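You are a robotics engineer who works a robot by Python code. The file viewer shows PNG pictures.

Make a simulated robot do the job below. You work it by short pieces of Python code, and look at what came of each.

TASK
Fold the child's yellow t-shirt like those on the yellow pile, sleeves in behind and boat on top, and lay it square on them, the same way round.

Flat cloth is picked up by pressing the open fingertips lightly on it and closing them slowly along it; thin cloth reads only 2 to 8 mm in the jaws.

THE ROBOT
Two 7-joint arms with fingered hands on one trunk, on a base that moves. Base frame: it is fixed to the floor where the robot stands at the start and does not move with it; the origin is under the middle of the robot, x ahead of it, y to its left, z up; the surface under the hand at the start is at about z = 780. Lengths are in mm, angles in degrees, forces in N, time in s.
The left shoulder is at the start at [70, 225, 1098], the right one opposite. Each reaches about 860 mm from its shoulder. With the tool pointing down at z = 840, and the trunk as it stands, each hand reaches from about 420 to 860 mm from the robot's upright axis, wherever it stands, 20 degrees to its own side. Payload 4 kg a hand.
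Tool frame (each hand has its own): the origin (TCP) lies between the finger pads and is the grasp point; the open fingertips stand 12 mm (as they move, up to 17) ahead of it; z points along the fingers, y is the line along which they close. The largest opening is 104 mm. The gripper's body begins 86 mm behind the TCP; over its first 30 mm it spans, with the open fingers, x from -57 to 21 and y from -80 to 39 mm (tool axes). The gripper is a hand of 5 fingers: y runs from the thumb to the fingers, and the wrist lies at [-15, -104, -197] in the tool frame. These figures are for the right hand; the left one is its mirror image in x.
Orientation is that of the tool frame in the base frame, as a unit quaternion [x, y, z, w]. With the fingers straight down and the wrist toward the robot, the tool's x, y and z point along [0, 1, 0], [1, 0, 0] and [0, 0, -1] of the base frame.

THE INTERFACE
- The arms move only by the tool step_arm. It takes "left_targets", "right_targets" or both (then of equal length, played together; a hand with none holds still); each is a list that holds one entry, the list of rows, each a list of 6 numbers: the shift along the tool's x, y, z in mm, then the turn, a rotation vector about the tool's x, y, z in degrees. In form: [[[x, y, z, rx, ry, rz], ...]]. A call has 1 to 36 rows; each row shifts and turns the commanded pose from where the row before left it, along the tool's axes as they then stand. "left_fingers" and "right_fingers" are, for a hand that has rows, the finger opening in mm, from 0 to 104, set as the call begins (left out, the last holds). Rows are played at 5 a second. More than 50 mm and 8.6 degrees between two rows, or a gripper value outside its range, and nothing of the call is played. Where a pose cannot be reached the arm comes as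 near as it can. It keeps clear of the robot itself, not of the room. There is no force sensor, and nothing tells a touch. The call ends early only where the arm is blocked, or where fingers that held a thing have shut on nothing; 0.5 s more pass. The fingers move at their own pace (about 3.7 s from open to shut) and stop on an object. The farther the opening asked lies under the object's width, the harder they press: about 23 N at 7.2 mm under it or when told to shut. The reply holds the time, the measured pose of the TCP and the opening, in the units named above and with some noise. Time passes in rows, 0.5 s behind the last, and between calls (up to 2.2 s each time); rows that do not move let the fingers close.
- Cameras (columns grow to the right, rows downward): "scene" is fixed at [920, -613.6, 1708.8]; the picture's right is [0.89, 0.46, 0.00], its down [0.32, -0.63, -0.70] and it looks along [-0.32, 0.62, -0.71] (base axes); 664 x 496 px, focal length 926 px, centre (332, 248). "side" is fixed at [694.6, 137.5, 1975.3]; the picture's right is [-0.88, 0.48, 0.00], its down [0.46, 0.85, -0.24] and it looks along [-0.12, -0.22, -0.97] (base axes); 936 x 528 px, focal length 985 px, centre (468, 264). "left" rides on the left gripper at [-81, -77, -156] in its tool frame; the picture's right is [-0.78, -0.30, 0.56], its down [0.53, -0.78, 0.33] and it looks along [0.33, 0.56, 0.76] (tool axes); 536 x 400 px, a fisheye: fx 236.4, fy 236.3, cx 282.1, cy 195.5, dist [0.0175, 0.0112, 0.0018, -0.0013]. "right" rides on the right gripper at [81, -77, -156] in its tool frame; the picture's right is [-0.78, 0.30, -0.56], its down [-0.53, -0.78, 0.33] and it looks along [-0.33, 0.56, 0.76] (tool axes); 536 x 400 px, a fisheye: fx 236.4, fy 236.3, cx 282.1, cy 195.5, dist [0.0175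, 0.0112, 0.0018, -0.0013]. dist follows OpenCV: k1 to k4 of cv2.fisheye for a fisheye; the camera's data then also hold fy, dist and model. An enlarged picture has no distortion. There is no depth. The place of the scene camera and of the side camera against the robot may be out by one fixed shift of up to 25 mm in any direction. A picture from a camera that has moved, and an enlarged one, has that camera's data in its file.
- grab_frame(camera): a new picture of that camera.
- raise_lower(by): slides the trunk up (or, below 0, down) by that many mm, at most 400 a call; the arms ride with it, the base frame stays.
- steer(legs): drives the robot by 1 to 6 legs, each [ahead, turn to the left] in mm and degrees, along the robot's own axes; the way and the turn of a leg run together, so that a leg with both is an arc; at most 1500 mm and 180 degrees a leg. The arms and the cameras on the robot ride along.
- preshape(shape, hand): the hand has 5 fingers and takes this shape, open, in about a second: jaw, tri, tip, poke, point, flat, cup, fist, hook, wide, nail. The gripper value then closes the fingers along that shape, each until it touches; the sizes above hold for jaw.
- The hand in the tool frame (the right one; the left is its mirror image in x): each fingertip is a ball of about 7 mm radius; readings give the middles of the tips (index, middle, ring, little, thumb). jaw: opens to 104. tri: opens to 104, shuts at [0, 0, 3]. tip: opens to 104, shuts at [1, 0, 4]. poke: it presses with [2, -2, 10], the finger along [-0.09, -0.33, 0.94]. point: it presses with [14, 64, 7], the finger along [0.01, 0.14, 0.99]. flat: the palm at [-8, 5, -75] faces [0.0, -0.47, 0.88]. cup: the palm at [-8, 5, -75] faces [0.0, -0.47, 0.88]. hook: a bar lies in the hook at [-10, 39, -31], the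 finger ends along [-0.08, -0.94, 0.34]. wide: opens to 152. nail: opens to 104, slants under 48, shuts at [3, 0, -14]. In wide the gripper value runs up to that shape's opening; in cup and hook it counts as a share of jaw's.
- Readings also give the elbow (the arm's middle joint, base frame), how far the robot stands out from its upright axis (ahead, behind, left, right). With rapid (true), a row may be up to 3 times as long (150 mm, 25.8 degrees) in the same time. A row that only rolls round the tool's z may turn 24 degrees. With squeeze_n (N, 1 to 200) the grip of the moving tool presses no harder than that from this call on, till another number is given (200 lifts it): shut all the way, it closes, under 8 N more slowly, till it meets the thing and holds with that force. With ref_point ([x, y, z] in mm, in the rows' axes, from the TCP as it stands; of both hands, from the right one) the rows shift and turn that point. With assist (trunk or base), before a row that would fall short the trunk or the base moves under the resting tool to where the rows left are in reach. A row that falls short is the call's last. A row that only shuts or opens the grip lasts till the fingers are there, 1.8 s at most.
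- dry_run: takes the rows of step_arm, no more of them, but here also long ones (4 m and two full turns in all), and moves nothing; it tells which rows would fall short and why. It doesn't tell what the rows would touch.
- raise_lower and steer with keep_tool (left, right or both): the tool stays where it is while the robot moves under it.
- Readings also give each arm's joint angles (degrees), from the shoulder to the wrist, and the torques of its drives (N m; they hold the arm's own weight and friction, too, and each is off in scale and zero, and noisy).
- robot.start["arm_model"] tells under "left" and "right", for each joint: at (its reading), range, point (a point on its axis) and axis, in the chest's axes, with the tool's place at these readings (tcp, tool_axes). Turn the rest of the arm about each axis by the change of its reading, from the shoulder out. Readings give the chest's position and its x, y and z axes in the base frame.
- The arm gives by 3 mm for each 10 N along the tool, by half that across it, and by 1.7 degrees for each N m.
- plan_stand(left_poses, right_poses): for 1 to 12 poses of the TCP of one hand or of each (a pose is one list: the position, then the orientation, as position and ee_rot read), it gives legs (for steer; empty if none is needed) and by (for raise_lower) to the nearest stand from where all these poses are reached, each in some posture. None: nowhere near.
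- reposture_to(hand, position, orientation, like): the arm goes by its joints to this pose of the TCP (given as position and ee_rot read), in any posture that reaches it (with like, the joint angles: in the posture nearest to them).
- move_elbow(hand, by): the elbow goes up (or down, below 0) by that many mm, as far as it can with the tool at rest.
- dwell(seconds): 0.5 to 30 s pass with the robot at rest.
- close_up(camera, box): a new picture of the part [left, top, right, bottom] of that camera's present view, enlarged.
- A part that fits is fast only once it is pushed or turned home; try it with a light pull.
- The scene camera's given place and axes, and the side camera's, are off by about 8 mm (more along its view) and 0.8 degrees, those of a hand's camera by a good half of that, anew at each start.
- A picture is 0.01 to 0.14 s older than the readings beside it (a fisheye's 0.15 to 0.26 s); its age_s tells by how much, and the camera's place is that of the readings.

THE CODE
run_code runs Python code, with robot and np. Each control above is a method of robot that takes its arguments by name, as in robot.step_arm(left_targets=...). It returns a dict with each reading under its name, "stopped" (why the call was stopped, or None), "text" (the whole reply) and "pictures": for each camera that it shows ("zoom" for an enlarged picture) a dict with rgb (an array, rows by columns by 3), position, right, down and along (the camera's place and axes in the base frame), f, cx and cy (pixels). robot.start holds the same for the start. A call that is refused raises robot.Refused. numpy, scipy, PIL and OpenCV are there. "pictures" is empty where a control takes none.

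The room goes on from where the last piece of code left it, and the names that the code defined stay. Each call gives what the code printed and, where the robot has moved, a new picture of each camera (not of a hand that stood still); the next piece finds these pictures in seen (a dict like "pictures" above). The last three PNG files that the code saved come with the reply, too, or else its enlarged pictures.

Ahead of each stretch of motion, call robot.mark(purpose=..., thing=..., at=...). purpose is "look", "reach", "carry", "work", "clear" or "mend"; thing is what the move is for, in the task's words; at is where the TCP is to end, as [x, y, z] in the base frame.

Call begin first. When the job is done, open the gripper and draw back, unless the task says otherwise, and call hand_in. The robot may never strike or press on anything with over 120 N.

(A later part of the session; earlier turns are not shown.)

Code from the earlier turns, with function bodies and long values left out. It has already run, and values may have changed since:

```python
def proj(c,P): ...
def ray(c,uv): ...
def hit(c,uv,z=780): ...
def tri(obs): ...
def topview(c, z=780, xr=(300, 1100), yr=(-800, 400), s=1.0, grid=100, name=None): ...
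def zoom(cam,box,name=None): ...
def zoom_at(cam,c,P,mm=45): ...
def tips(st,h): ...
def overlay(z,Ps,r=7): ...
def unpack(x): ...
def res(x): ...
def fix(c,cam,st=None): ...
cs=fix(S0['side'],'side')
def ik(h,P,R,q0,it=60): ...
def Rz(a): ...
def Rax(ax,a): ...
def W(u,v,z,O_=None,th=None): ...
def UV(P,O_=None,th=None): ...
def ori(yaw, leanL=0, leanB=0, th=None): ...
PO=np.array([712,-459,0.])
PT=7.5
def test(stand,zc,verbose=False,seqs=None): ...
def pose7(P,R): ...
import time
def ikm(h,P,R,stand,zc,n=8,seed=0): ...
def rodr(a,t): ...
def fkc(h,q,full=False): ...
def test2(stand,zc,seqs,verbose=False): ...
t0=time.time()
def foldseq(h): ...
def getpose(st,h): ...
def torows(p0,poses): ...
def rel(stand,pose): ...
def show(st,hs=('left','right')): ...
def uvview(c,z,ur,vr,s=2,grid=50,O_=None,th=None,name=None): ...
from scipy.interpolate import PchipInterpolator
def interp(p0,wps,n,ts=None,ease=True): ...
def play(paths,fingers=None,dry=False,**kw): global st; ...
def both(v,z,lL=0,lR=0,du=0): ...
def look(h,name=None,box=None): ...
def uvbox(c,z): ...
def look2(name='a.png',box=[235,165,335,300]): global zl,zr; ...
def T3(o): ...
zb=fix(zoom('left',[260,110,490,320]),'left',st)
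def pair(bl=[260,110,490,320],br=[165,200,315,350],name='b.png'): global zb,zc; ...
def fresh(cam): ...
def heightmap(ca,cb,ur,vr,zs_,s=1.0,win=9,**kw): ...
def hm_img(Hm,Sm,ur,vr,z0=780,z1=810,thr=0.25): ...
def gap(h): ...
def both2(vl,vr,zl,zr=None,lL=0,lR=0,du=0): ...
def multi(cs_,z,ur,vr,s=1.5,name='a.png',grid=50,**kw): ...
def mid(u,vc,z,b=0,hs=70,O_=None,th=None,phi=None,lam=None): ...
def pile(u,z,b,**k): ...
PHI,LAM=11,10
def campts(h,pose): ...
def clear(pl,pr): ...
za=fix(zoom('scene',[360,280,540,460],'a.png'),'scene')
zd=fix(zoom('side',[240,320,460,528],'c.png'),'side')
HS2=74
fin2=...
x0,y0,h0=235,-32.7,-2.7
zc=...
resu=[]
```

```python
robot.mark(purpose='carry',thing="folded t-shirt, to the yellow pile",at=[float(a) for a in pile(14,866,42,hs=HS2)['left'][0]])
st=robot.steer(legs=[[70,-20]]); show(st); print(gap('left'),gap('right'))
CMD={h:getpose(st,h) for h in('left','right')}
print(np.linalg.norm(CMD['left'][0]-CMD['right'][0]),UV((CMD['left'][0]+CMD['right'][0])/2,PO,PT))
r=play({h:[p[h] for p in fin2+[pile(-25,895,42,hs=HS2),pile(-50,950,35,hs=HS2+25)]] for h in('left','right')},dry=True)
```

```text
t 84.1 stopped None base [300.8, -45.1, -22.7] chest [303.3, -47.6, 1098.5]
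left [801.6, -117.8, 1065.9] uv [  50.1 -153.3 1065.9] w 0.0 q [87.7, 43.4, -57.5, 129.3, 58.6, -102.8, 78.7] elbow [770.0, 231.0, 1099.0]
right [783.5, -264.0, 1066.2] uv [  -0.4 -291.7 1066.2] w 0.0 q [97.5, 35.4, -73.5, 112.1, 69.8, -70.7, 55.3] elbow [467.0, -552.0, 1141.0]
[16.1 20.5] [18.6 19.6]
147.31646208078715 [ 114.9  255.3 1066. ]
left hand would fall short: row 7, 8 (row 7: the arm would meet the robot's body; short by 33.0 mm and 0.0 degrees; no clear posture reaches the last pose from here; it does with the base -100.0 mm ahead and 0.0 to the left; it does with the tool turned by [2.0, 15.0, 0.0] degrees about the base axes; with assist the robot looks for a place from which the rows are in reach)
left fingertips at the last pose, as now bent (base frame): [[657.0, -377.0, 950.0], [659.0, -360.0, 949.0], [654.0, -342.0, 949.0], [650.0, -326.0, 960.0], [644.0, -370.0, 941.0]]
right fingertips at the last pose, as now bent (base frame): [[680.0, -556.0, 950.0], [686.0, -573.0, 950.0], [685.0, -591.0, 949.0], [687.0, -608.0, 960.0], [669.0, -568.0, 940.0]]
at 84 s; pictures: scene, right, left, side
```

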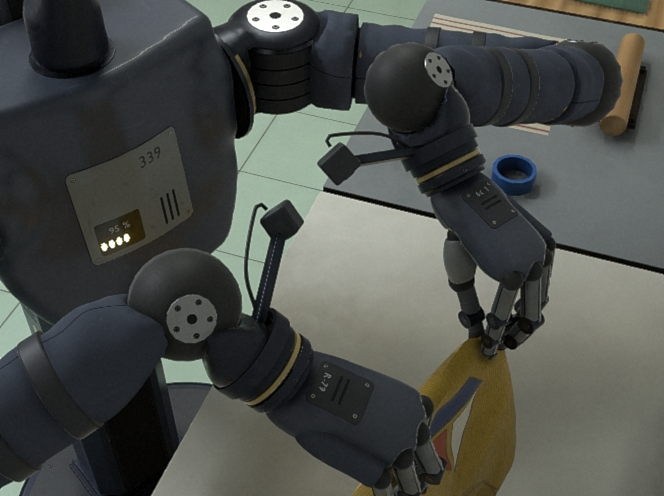

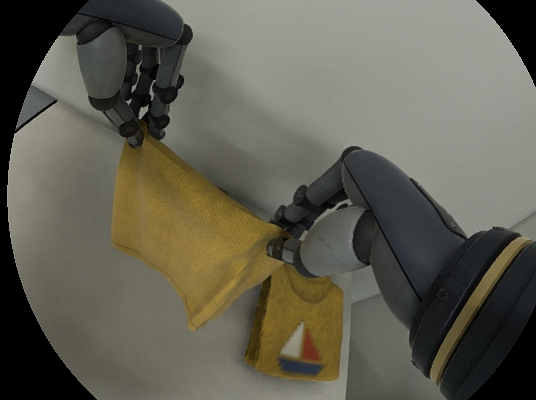

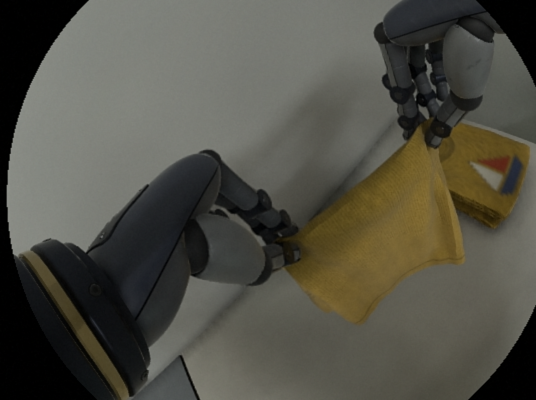

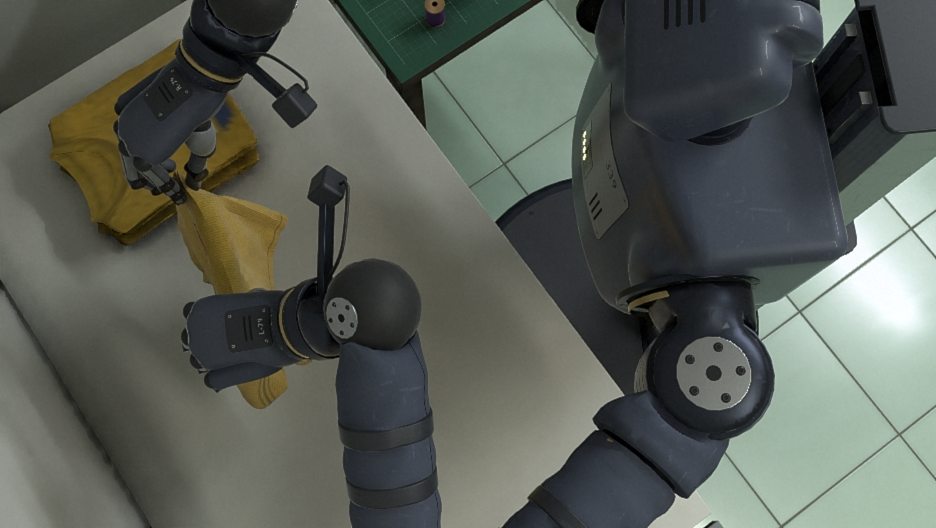

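```python
HS2=73.7
def pile2(u,z,b,dl=0,dr=0,vc=-2):
    return {'left':(W(u,vc+HS2+dl,z,PO,PT),ori(-PHI,LAM,b,PT)),'right':(W(u,vc-HS2-dr,z,PO,PT),ori(PHI,-LAM,b,PT))}
tst=[pile2(282,1040,30),pile2(282,1002,32),pile2(190,998,33),pile2(100,935,35),pile2(14,866,38),pile2(4,866,38),pile2(-6,878,36,25,25),pile2(-5,930,28,60,50)]
r=play({h:[p[h] for p in tst] for h in('left','right')},dry=True)
def twohand(wps,n,ts=None,ease=True):
    # interpolate the pair as one rigid bar: centre + heading + lean
    p0=(CMD['left'][0]+CMD['right'][0])/2; d=CMD['left'][0]-CMD['right'][0]
    A=np.array([[*p0,np.degrees(np.arctan2(-d[0],d[1])),BNOW]]+wps,float)
    if ts is None: ts=np.r_[0,np.cumsum(np.linalg.norm(np.diff(A[:,:3],axis=0),axis=1)+1)]
    ts=np.array(ts,float)/ts[-1]; s=np.arange(1,n+1)/n
    if ease: s=0.45*s+0.55*(0.5-0.5*np.cos(np.pi*s))
    f=PchipInterpolator(ts,A); out={'left':[],'right':[]}
    for t in np.clip(s,0,1):
        a=f(t); m=mid(0,0,a[2],a[4],hs=HS2,O_=np.array([a[0],a[1],0]),th=a[3])
        for h in out: out[h].append(m[h])
    return out
def pw(u,z,b,vc=-2,dth=0): return [*W(u,vc,z,PO,PT),PT+dth,b]
BNOW=10
pa=twohand([pw(205,1070,20,110,-5),pw(280,1056,30,2,0)],14)
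robot.mark(purpose='carry',thing="folded t-shirt, to the yellow pile",at=[float(a) for a in pile2(14,866,38)['left'][0]])
play(pa); BNOW=30
print(gap('left'),gap('right'))
pair([240,120,480,360],[90,125,330,365],'b.png')
zd=fix(zoom('side',[0,80,260,330],'c.png'),'side')
```

```text
every row is in reach
left fingertips at the last pose, as now bent (base frame): [[697.0, -336.0, 929.0], [699.0, -320.0, 928.0], [694.0, -302.0, 928.0], [691.0, -286.0, 939.0], [683.0, -330.0, 922.0]]
right fingertips at the last pose, as now bent (base frame): [[728.0, -575.0, 929.0], [734.0, -592.0, 929.0], [733.0, -610.0, 929.0], [735.0, -627.0, 939.0], [716.0, -587.0, 921.0]]
t 88.1 stopped None chest [303.4, -48.1, 1096.8]
left uvz [ 172.3 -416.8 1055.6] err [ 0.3  0.2 -0.4] rot [ 0.3  0.1 -0. ] w 0.0 elbow [758.0, -0.0, 1114.0] 
   tips z [1047.9 1047.1 1046.3 1057.7 1040. ] tq [25.38, 0.86, 5.55, 0.33, -1.71, 0.26, 0.02]
right uvz [ 158.  -564.2 1055.8] err [ 0.1 -0.4 -0.2] rot [0.1 0.2 0.2] w 0.0 elbow [545.0, -480.0, 1101.0] 
   tips z [1048.5 1047.1 1047.5 1057.7 1040.4] tq [20.07, 1.43, 5.13, 3.39, 0.71, 1.1, 0.24]
["left joints allow a turn about the tool's z of: [120.0, -40.0]", "right joints allow a turn about the tool's z of: [110.0, 0.0]"]
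[17.1 20.2] [17.5 20.9]
at 89 s; pictures: scene, right, left, side, b.png, c.png
```

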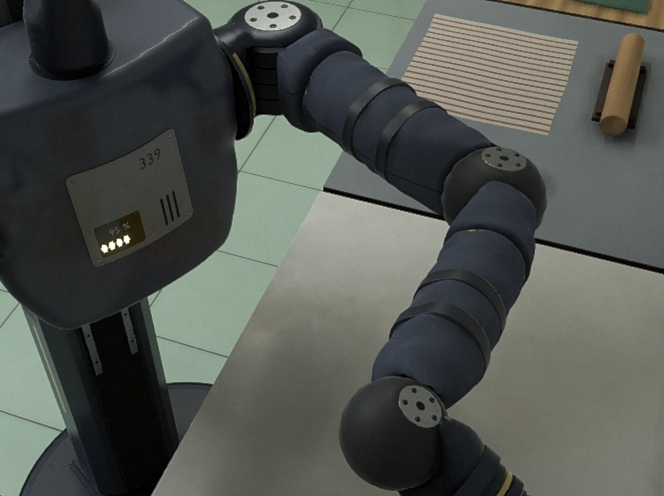

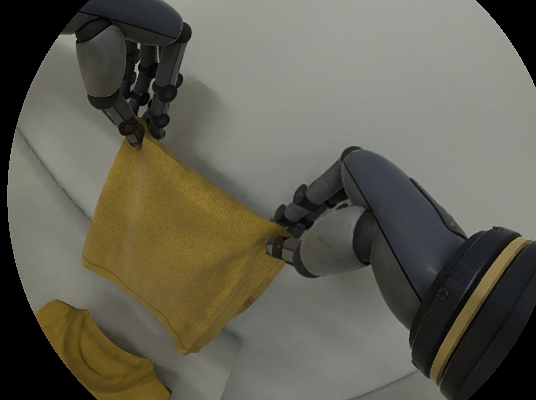

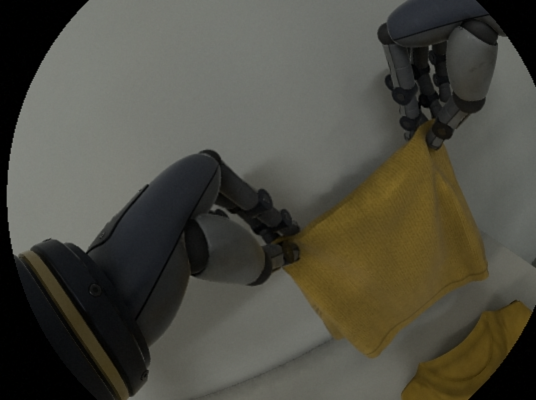

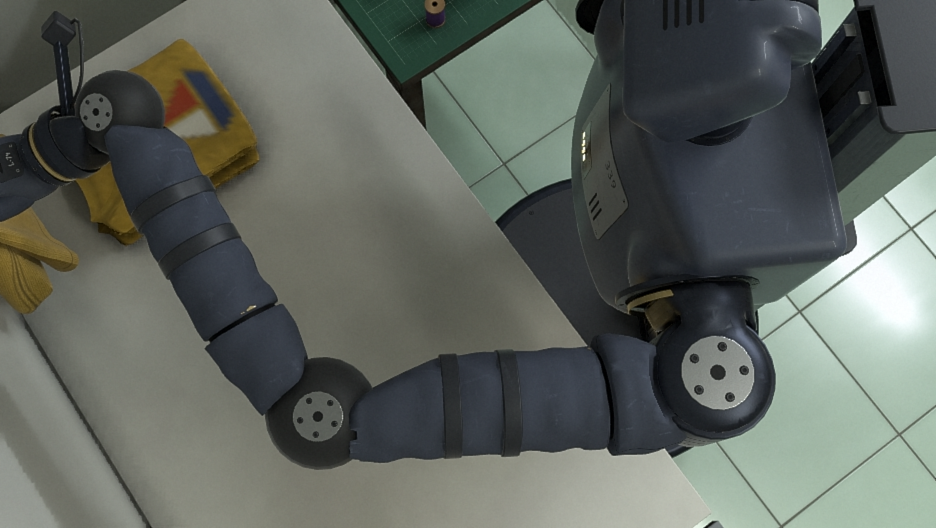

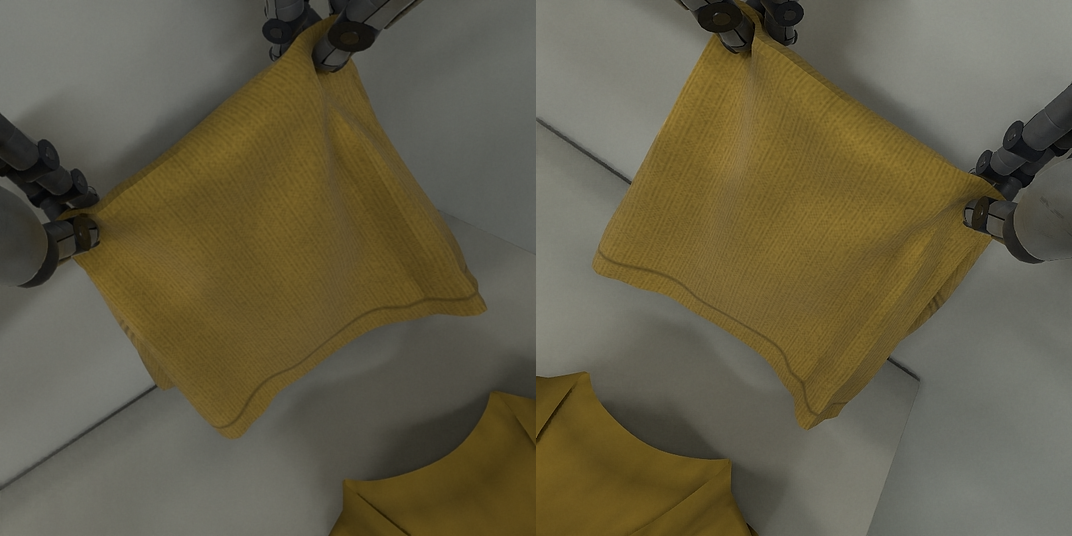

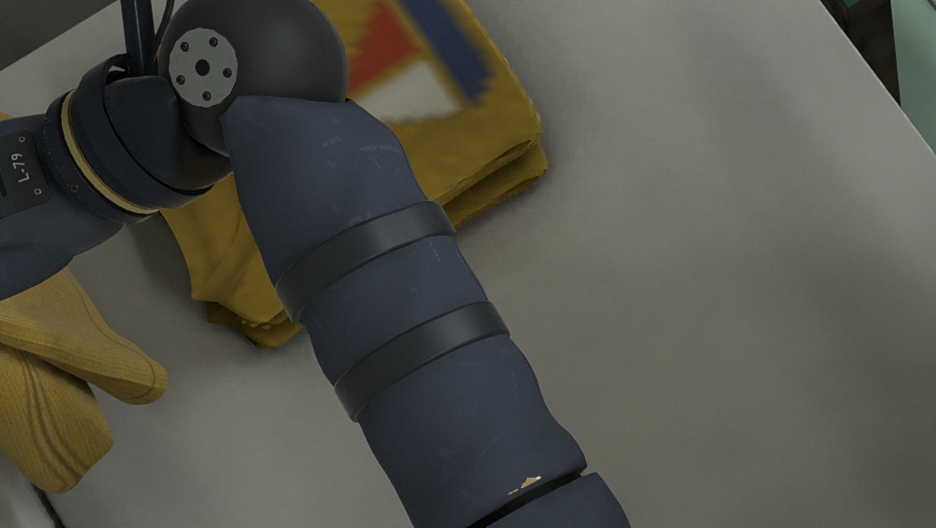

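```python
def TP(o):
    p,e=tri(o); return UV(p,PO,PT),e
print('hem R',TP([(zb,(486,310)),(zc,(808-536,430))]))
print('hem L',TP([(zb,(232,438)),(zc,(594-536,270))]), TP([(zb,(232,438)),(zd,(165,385))]))
print('hem mid',TP([(zb,(365,330)),(zc,(760-536,355))]))
print('pile collar L',TP([(zb,(344,481)),(zc,(589-536,373))]),'R',TP([(zb,(492,391)),(zc,(731-536,460))]))
print('shoulder L',TP([(zb,(160,388)),(zd,(62,492))]))
print({h:UV(st[h+'_position'],PO,PT) for h in CMD})
```

```text
hem R (array([238. , -79.1, 859. ]), [0.4, 0.4])
hem L (array([252.7,  95. , 852.7]), [0.9, 0.9]) (array([252.7,  94.5, 855.3]), [0.2, 0.2])
hem mid (array([264.3, -23.5, 849.9]), [1.2, 1.2])
pile collar L (array([218.6,  50.2, 828.1]), [0.7, 0.7]) R (array([217.8, -50.3, 830.6]), [0.4, 0.4])
shoulder L (array([315.3, 123.5, 861.8]), [12.5, 12.5])
{'left': array([ 280.3,   76. , 1055.6]), 'right': array([ 280.2,  -72.1, 1055.8])}
at 89 s; pictures: none, as the robot has not moved
```

```python
def pl3(u,z,b,lam,hs,vc=0,phi=PHI):
    # lam is turned about the hand's own closing line (approximately), after the backward lean
    out={}
    for h,s in(('left',1),('right',-1)):
        R=ori(-s*phi,s*lam,b,PT); out[h]=(W(u,vc+s*hs,z,PO,PT),R)
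    return out
tst=[pl3(266,1045,30,32,69),pl3(266,1005,32,32,69),pl3(190,998,33,32,69),pl3(100,935,35,25,71),pl3(14,866,38,10,73.7)]
r=play({h:[p[h] for p in tst] for h in('left','right')},dry=True)
print(st['right_joint angles'],st['left_joint angles'])
for p in [(62,492),(110,445),(165,385)]:
    print([UV(hit(zd,p,z),PO,PT) for z in(850,870)])
```

```text
right hand would fall short: row 1, 2 (row 1: the arm is stretched; short by 11.0 mm and 15.0 degrees; another posture of the arm reaches the last pose; with assist the robot looks for a place from which the rows are in reach)
left fingertips at the last pose, as now bent (base frame): [[723.0, -393.0, 866.0], [726.0, -374.0, 867.0], [720.0, -357.0, 865.0], [716.0, -341.0, 876.0], [711.0, -385.0, 857.0]]
right fingertips at the last pose, as now bent (base frame): [[740.0, -521.0, 866.0], [747.0, -538.0, 867.0], [745.0, -556.0, 866.0], [746.0, -573.0, 876.0], [730.0, -532.0, 857.0]]
[88.6, 16.6, -52.8, 27.5, 104.0, -53.8, -47.3] [92.4, 2.8, -79.8, 67.2, 21.8, -84.1, 79.3]
[array([329.8, 111.2, 850. ]), array([324.9, 119.9, 870. ])]
[array([295.5, 103.8, 850. ]), array([291.1, 112.5, 870. ])]
[array([253.8,  92. , 850. ]), array([250.2, 101. , 870. ])]
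at 90 s; pictures: scene, side
```

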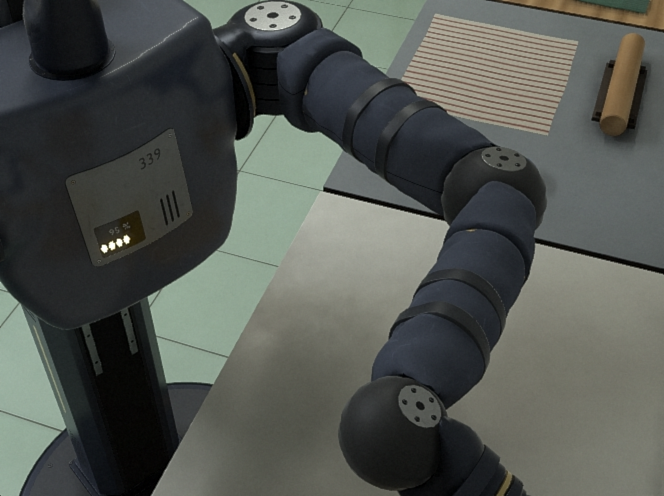

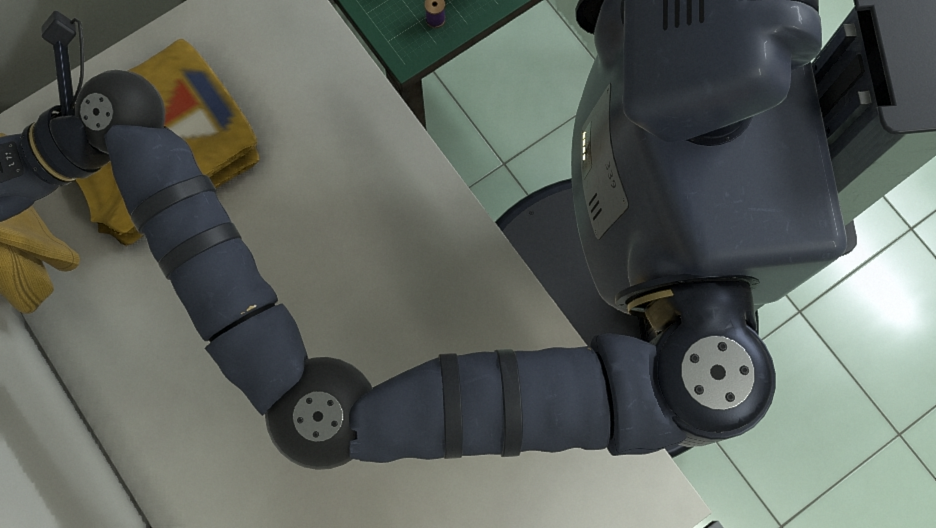

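```python
for (u,b,lam) in[(255,42,30),(250,40,30),(245,38,30),(255,45,30)]:
    tst=[pl3(u,1045,b,lam,69),pl3(u,1005,b,lam,69),pl3(190,998,38,lam,69),pl3(100,935,36,22,71),pl3(14,866,38,10,73.7)]
    a={h+'_targets':[torows(CMD[h],[p[h] for p in tst])] for h in CMD}
    print(u,b,lam,robot.dry_run(**a)['text'].split('\n')[0][:200])
```

```text
255 42 30 right hand would fall short: row 1, 2 (row 1: the arm is stretched; short by 4.0 mm and 4.0 degrees; another posture of the arm reaches the last pose; with assist the robot looks for a place from whic
250 40 30 right hand would fall short: row 2 (row 2: the arm is stretched; short by 10.0 mm and 1.0 degrees; another posture of the arm reaches the last pose; with assist the robot looks for a place from which 
245 38 30 every row is in reach
255 45 30 right hand would fall short: row 2 (row 2: the arm is stretched; short by 31.0 mm and 2.0 degrees; another posture of the arm reaches the last pose; with assist the robot looks for a place from which
at 90 s; pictures: scene, side
```

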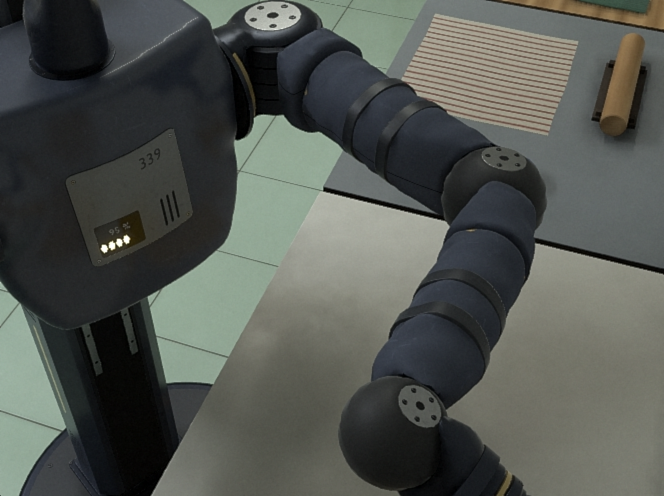

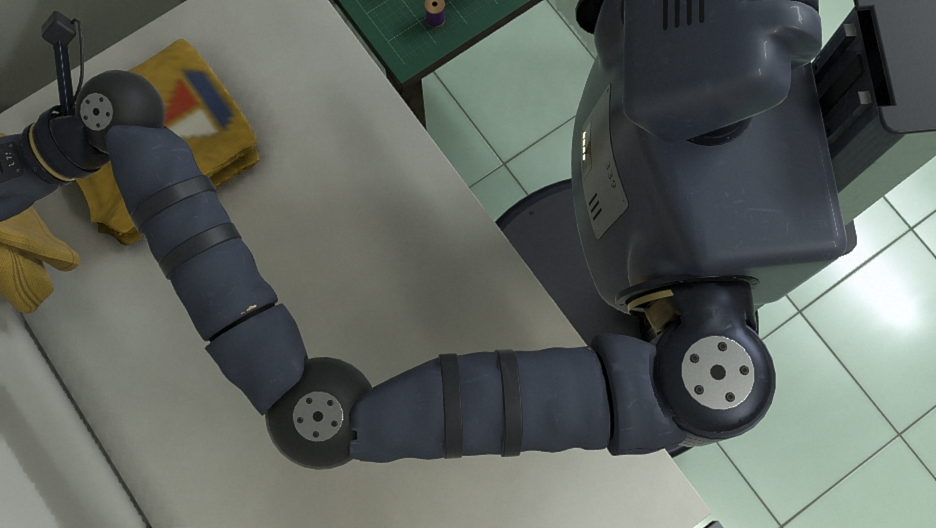

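```python
robot.mark(purpose='carry',thing="folded t-shirt, to the yellow pile",at=[float(a) for a in pile2(14,866,38)['left'][0]])
tg=pl3(243,1056,38,30,69)
play({h:interp(CMD[h],[tg[h]],8) for h in CMD})
print(gap('left'),gap('right'),st['right_joint angles'])
pair([240,120,520,400],[50,120,330,400],'b.png')
zd=fix(zoom('side',[0,80,260,330],'c.png'),'side')
```

```text
t 91.9 stopped None chest [303.3, -48.1, 1098.4]
left uvz [ 134.4 -420.2 1055.3] err [-0.1 -0.  -0.7] rot [ 0.2  0.  -0.4] w 0.0 elbow [776.0, 54.0, 1079.0] 
   tips z [1051.2 1046.3 1039.7 1046.2 1039.7] tq [25.29, -0.36, 6.86, 0.09, -1.56, 0.28, -0.05]
right uvz [ 120.8 -558.4 1056. ] err [-0.5 -0.8  0. ] rot [ 0.  -0.1  0.1] w 0.0 elbow [544.0, -481.0, 1092.0] 
   tips z [1052.3 1047.  1041.8 1046.9 1041. ] tq [20.68, 0.53, 3.6, 4.36, 1.2, 0.49, 0.28]
["left joints allow a turn about the tool's z of: [180.0, -100.0]", "right joints allow a turn about the tool's z of: [120.0, 0.0]"]
[16.4 19.3] [17.6 20.1] [86.0, 16.2, -38.5, 14.5, 118.4, -68.9, -63.2]
at 92 s; pictures: scene, right, left, side, b.png, c.png
```

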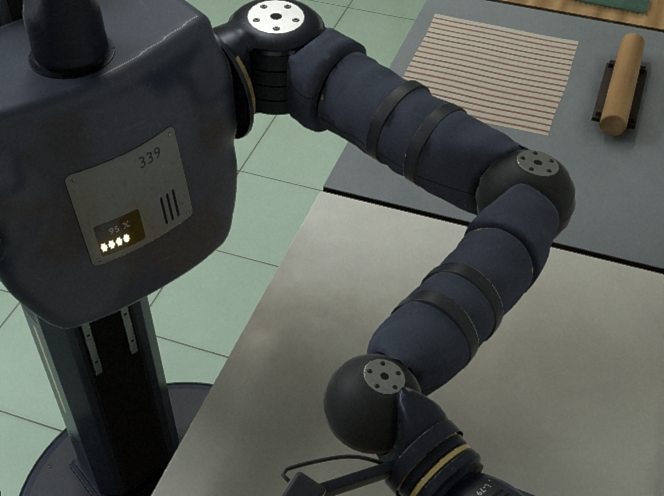

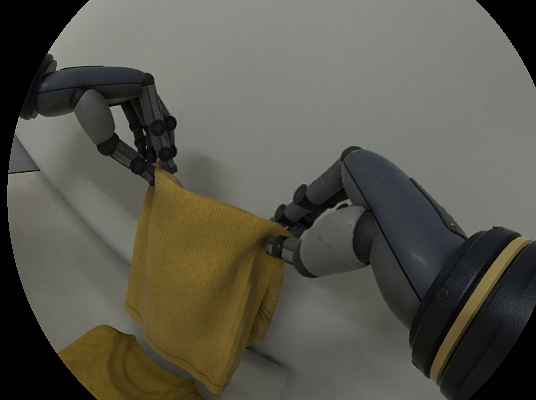

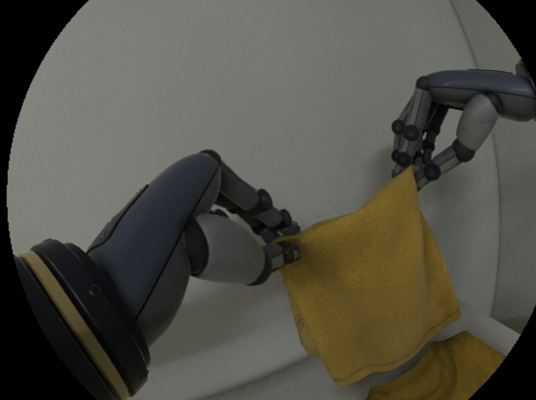

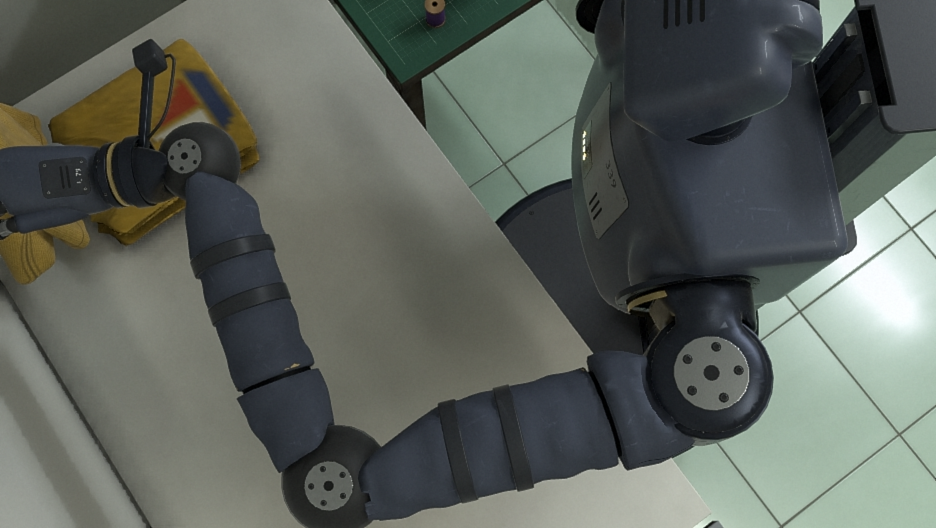

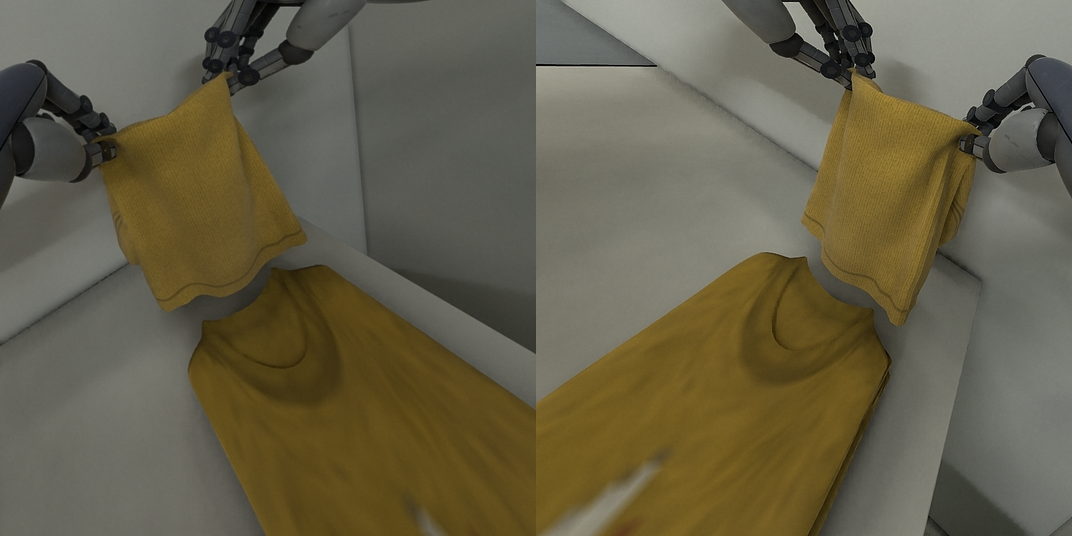

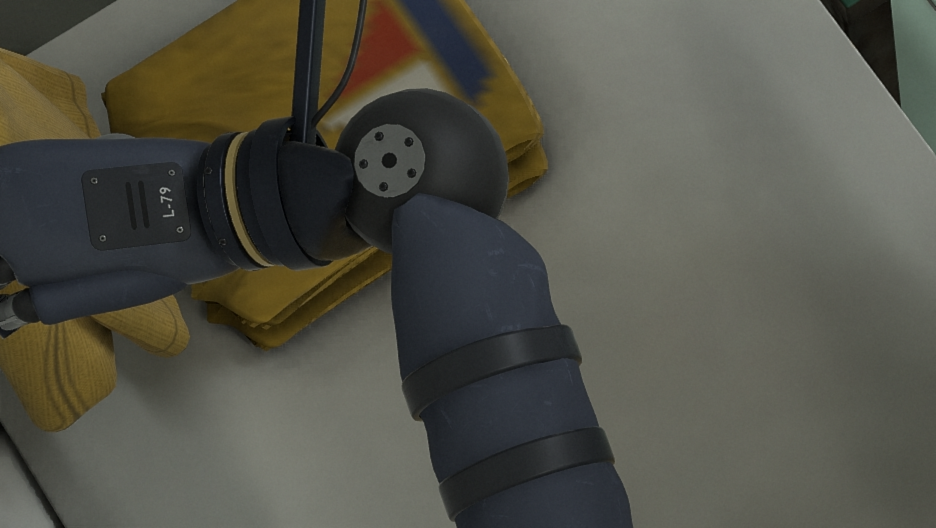

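```python
print('hem R',TP([(zb,(306,241)),(zc,(897-536,324))]))
print('hem L',TP([(zb,(168,311)),(zd,(180,352))]), TP([(zc,(802-536,222)),(zd,(180,352))]))
print('shoulder L',TP([(zb,(132,263)),(zd,(52,430))]))
for p in [(52,430),(115,385)]:
    print([UV(hit(zd,p,z),PO,PT) for z in(850,870)])
for z in (850,870): print('shoulder R',UV(hit(zc,(950-536,243),z),PO,PT))
pair([275,235,375,390],[190,235,300,398],'b.png')
```

```text
hem R (array([200.6, -82. , 867.2]), [1.0, 1.0])
hem L (array([238. ,  76.8, 838.4]), [1.9, 1.9]) (array([235.6,  81.2, 849. ]), [2.2, 2.2])
shoulder L (array([310.8,  84.6, 843.5]), [11.2, 11.2])
[array([317. ,  77.7, 850. ]), array([312.3,  86.9, 870. ])]
[array([276.2,  75.8, 850. ]), array([272.2,  85.1, 870. ])]
shoulder R [319.9 -96.  850. ]
shoulder R [301.9 -95.6 870. ]
at 93 s; pictures: b.png
```

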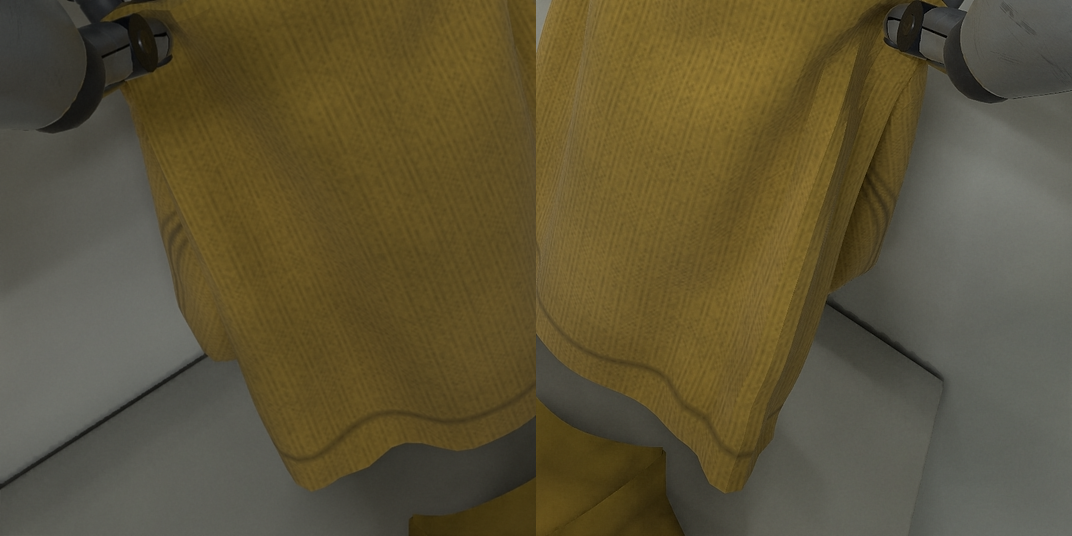

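```python
print(time.time()-t0)
zd=fix(zoom('side',[0,200,110,300],'c.png'),'side')
```

```text
2579.3499870300293
at 93 s; pictures: c.png
```

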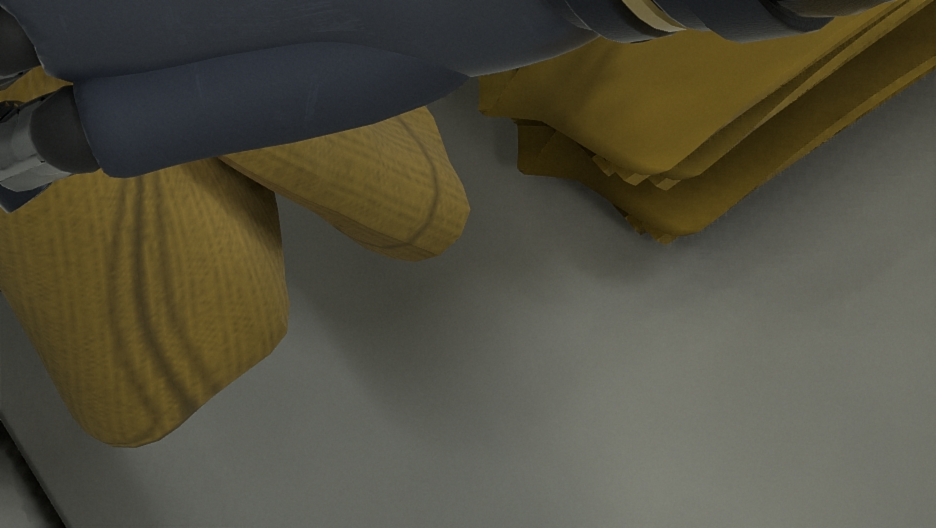

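```python
O=np.array([476.7,-60,0.]); TH=7.0      # table frame: origin on the front edge
bx,by,bh=303.3,-48.1,-22.7
L,dh=-205,29.5
a=np.radians(bh+dh/2); ch=L*np.sinc(np.radians(dh/2)/np.pi); nb=(bx+ch*np.cos(a),by+ch*np.sin(a),bh+dh); print(nb)
def back(pose):
    B1=Rz(nb[2]);B0=Rz(bh); return B0@(B1.T@(pose[0]-[nb[0],nb[1],0]))+[bx,by,0], B0@B1.T@pose[1]
HS2=73.7
des=mid(165,-5,1074,16,hs=HS2)
pre={h:back(des[h]) for h in des}
m1=pl3(215,1076,30,20,71.5,vc=30)
m1={h:(W(215,40+s*71.5,1076,PO,PT)+Rz(PT)@np.array([s*6,0,0]),Rz(-5)@m1[h][1]) for h,s in(('left',1),('right',-1))}
pa={h:interp(CMD[h],[m1[h],pre[h]],14,ts=[0,5,14]) for h in CMD}
print([round(np.linalg.norm(a_[0]-b_[0])) for a_,b_ in zip(pa['left'],pa['right'])],[round(clear(a_,b_)) for a_,b_ in zip(pa['left'],pa['right'])])
r=play(pa,dry=True)
seq=[mid(165,-5,1010,16,hs=HS2),mid(290,-5,815,16,hs=HS2),mid(135,-5,797,0,hs=70),mid(135,-5,920,0,hs=70),mid(110,-5,1225,5,hs=70),mid(280,-5,1000,10,hs=70),mid(445,-5,800,20,hs=70),mid(60,-5,797,0,hs=70)]
print(test2(nb,1098,{h:[p[h] for p in seq] for h in CMD}))
```

```text
(np.float64(102.5053826798154), np.float64(-20.05882239370063), 6.800000000000001)
[139, 140, 142, 143, 143, 144, 143, 143, 143, 144, 144, 145, 146, 147] [131, 123, 113, 101, 86, 74, 66, 57, 48, 40, 33, 27, 23, 20]
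every row is in reach
left fingertips at the last pose, as now bent (base frame): [[789.0, -278.0, 1072.0], [801.0, -263.0, 1071.0], [804.0, -245.0, 1070.0], [812.0, -230.0, 1082.0], [781.0, -264.0, 1068.0]]
right fingertips at the last pose, as now bent (base frame): [[741.0, -398.0, 1072.0], [738.0, -415.0, 1070.0], [727.0, -430.0, 1071.0], [723.0, -447.0, 1081.0], [723.0, -400.0, 1068.0]]
{'left': [26, 43, 32, 28, 28, 41, 21, 19], 'right': [17, 48, 23, 19, 25, 46, 43, 9]}
at 93 s; pictures: scene, side
```

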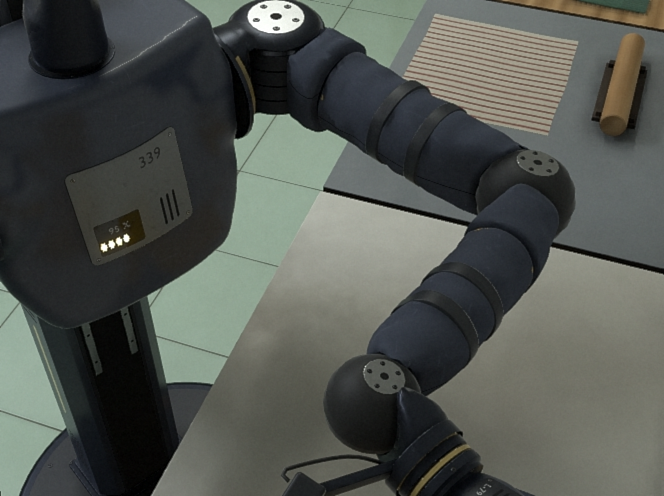

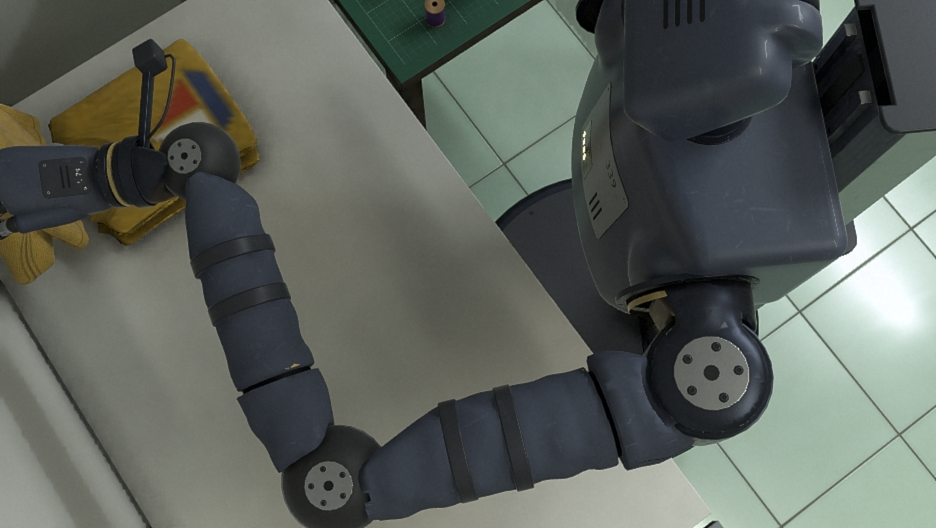

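```python
robot.mark(purpose='mend',thing="t-shirt, sleeves slid out: back to the table",at=[float(a) for a in des['left'][0]])
play(pa)
st=robot.steer(legs=[[L,dh]]); show(st); print(gap('left'),gap('right'))
CMD={h:getpose(st,h) for h in('left','right')}
za=fix(zoom('scene',[230,150,560,496],'a.png'),'scene')
pair([270,120,500,350],[70,125,300,355],'b.png')
zd=fix(zoom('side',[300,220,620,528],'c.png'),'side')
```

```text
t 96.6 stopped None chest [303.2, -48.2, 1095.1]
left uvz [ 283.5 -243.6 1074.1] err [-0.3 -0.4  0.1] rot [ 0.  -0.1 -0.1] w 0.0 elbow [785.0, 124.0, 1121.0] 
   tips z [1065.1 1063.1 1063.  1074.4 1061.9] tq [20.36, 0.26, 6.4, -1.06, -1.44, 0.4, -0.03]
right uvz [ 210.6 -371.3 1074.3] err [-0.6  0.2  0.3] rot [ 0.2  0.2 -0.1] w 0.0 elbow [352.1, -604.0, 1118.0] 
   tips z [1065.1 1063.  1064.6 1074.5 1060.1] tq [11.87, -0.67, 8.54, -1.69, -0.71, 0.86, 0.23]
["left joints allow a turn about the tool's z of: [220.0, -140.0]", "right joints allow a turn about the tool's z of: [150.0, -210.0]"]
t 98.9 stopped None base [101.3, -18.2, 6.9] chest [99.5, -18.8, 1095.1]
left [628.7, 34.2, 1074.4] uv [ 162.3   75.  1074.4] w 0.0 q [93.3, 24.7, -68.5, 114.5, 50.4, -89.4, 73.6] elbow [431.0, 371.0, 1120.0]
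right [647.3, -111.9, 1075.7] uv [ 163.   -72.3 1075.7] w 0.0 q [94.7, 57.4, -68.3, 122.7, 65.5, -72.7, 57.0] elbow [421.0, -476.0, 1118.0]
[17.1 19. ] [18. 20.]
at 100 s; pictures: scene, right, left, side, a.png, b.png, c.png
```

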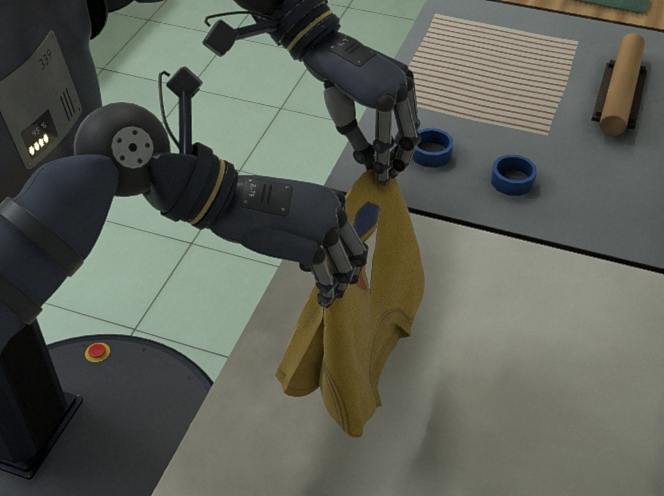

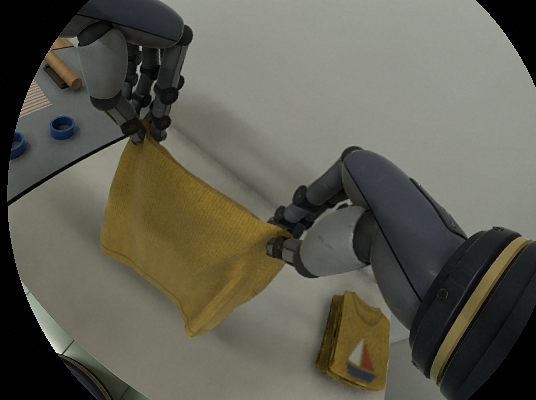

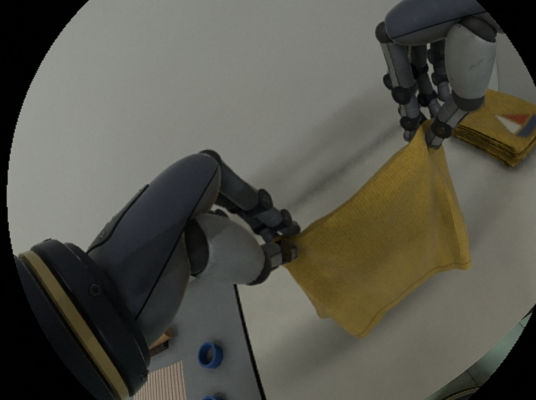

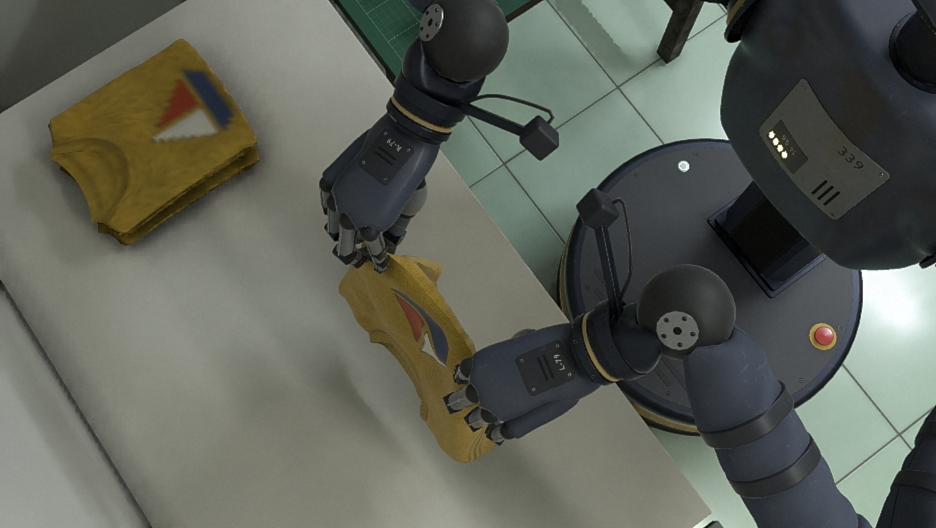

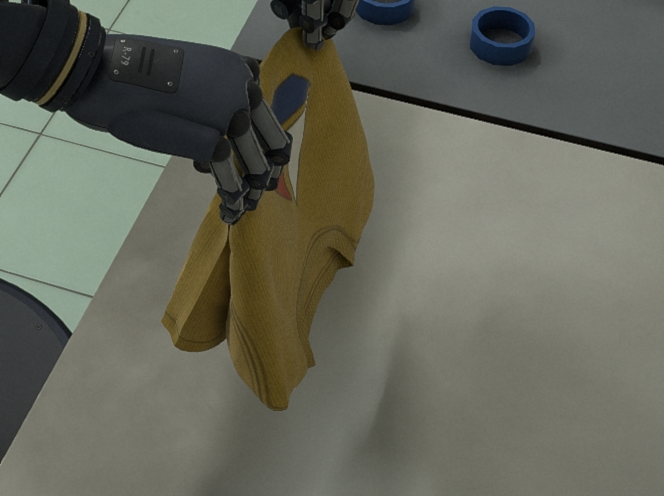

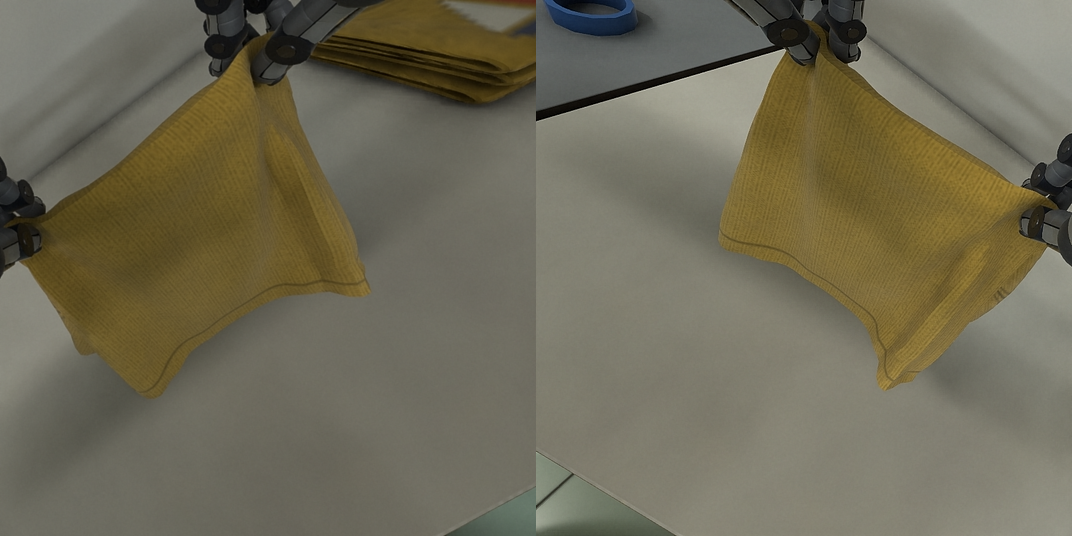

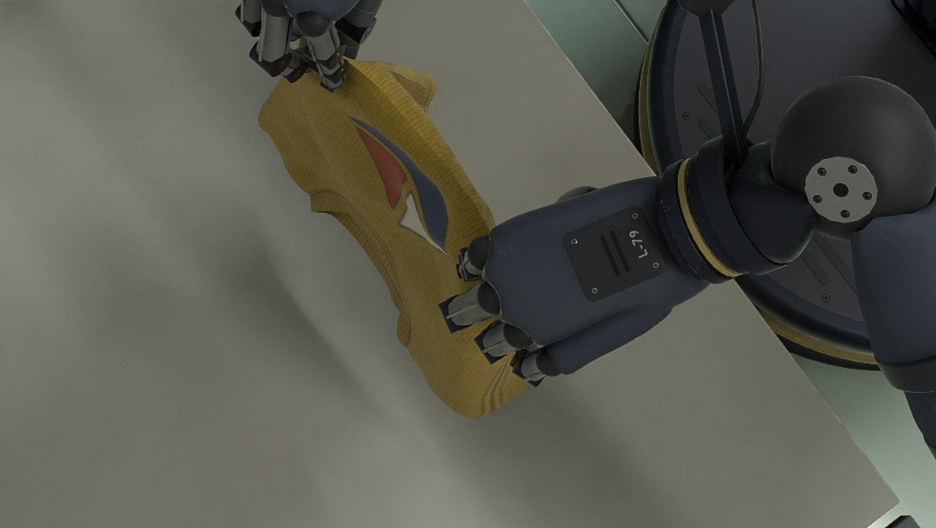

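```python
robot.mark(purpose='mend',thing="t-shirt, laid open again",at=[float(a) for a in W(290,HS2,815)])
w=[mid(168,0,1005,10,hs=HS2),mid(190,0,945,9,hs=HS2),mid(208,0,915,8,hs=HS2)]
play({h:interp(CMD[h],[p[h] for p in w],12) for h in CMD})
za=fix(zoom('scene',[230,220,560,496],'a.png'),'scene')
```

```text
t 103.1 stopped None chest [100.2, -19.2, 1094.6]
left uvz [208.7  73.3 915.2] err [ 0.7 -0.4  0.2] rot [ 0.  -0.2  0. ] w 0.0 elbow [424.0, 374.0, 1034.0] 
   tips z [905.5 901.5 903.2 914.2 903.6] tq [21.88, 0.46, 6.76, 0.6, -1.04, 0.39, -0.03]
right uvz [209.2 -74.5 914.4] err [ 1.2 -0.8 -0.6] rot [-0.3 -0.2 -0.2] w 0.0 elbow [431.0, -464.0, 1058.0] 
   tips z [904.5 902.5 904.2 913.8 901.2] tq [12.45, 1.56, 9.08, -0.07, -0.44, 0.93, 0.18]
["left joints allow a turn about the tool's z of: [200.0, -120.0]", "right joints allow a turn about the tool's z of: [130.0, -200.0]"]
at 103 s; pictures: scene, right, left, side, a.png
```

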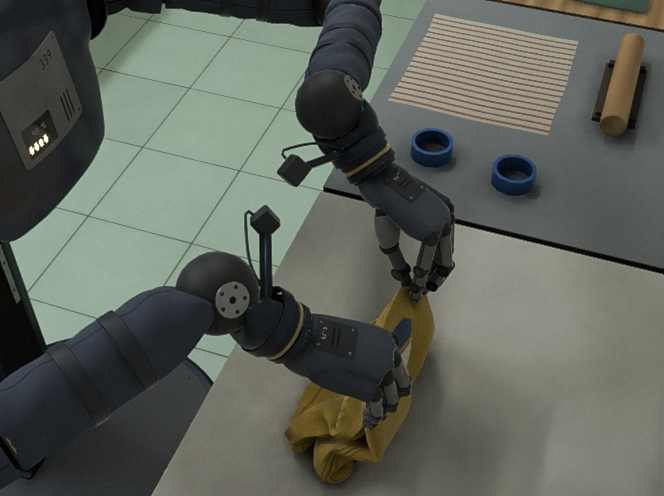

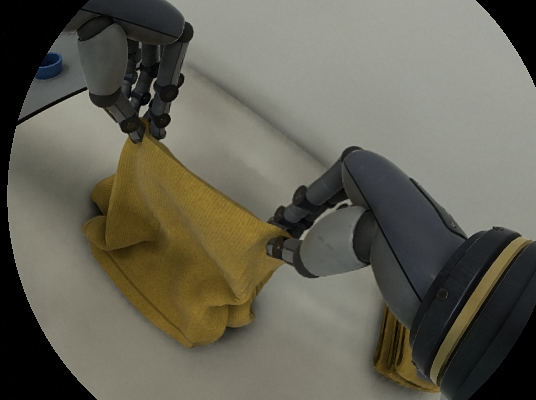

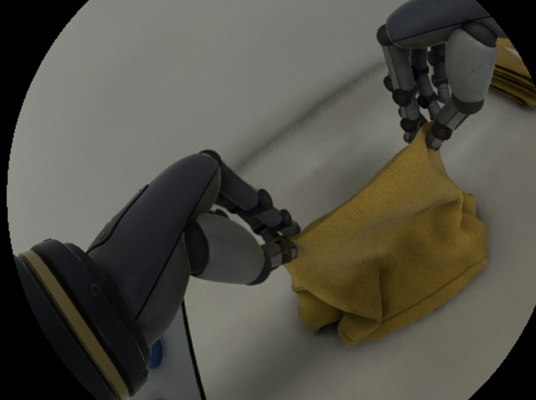

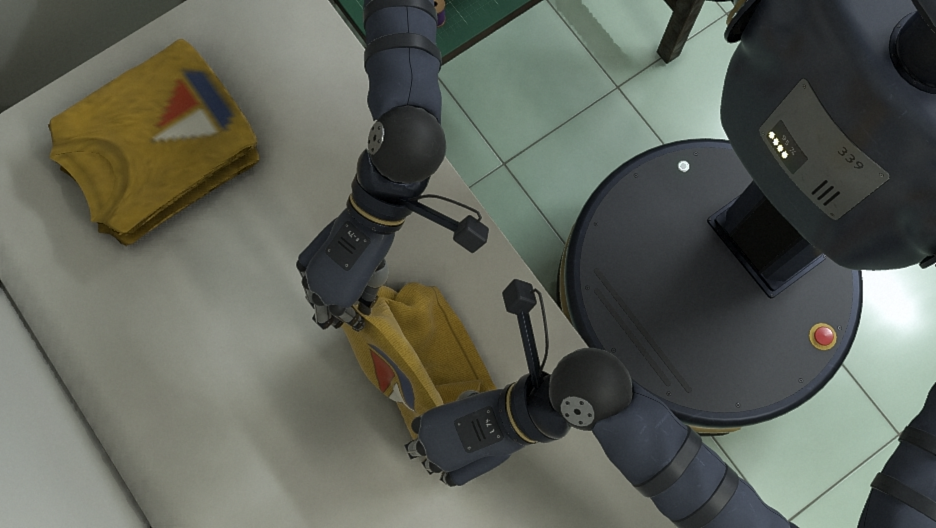

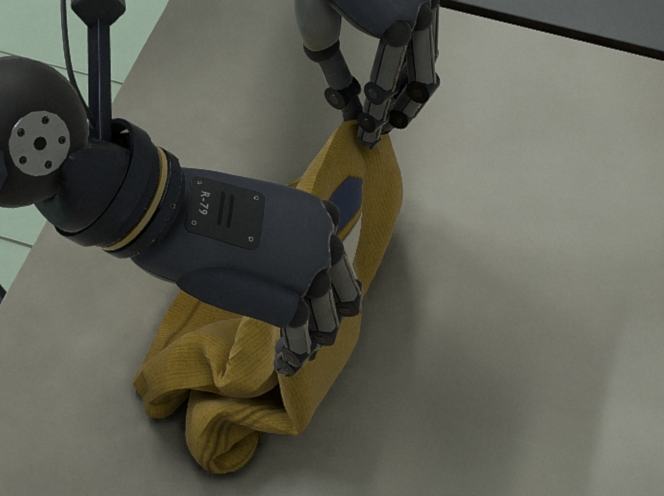

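```python
cN={k:fix(seen[k],k,st) for k in seen}
pair([270,150,500,370],[70,150,290,370],'b.png')
multi([cN['left'],cN['right'],cN['side'],cN['scene']],785,(20,330),(-160,160),s=1.4,name='c.png',grid=50)
za=fix(zoom('scene',[270,370,410,496],'a.png'),'scene')
```

```text
at 105 s; pictures: b.png, c.png, a.png
```

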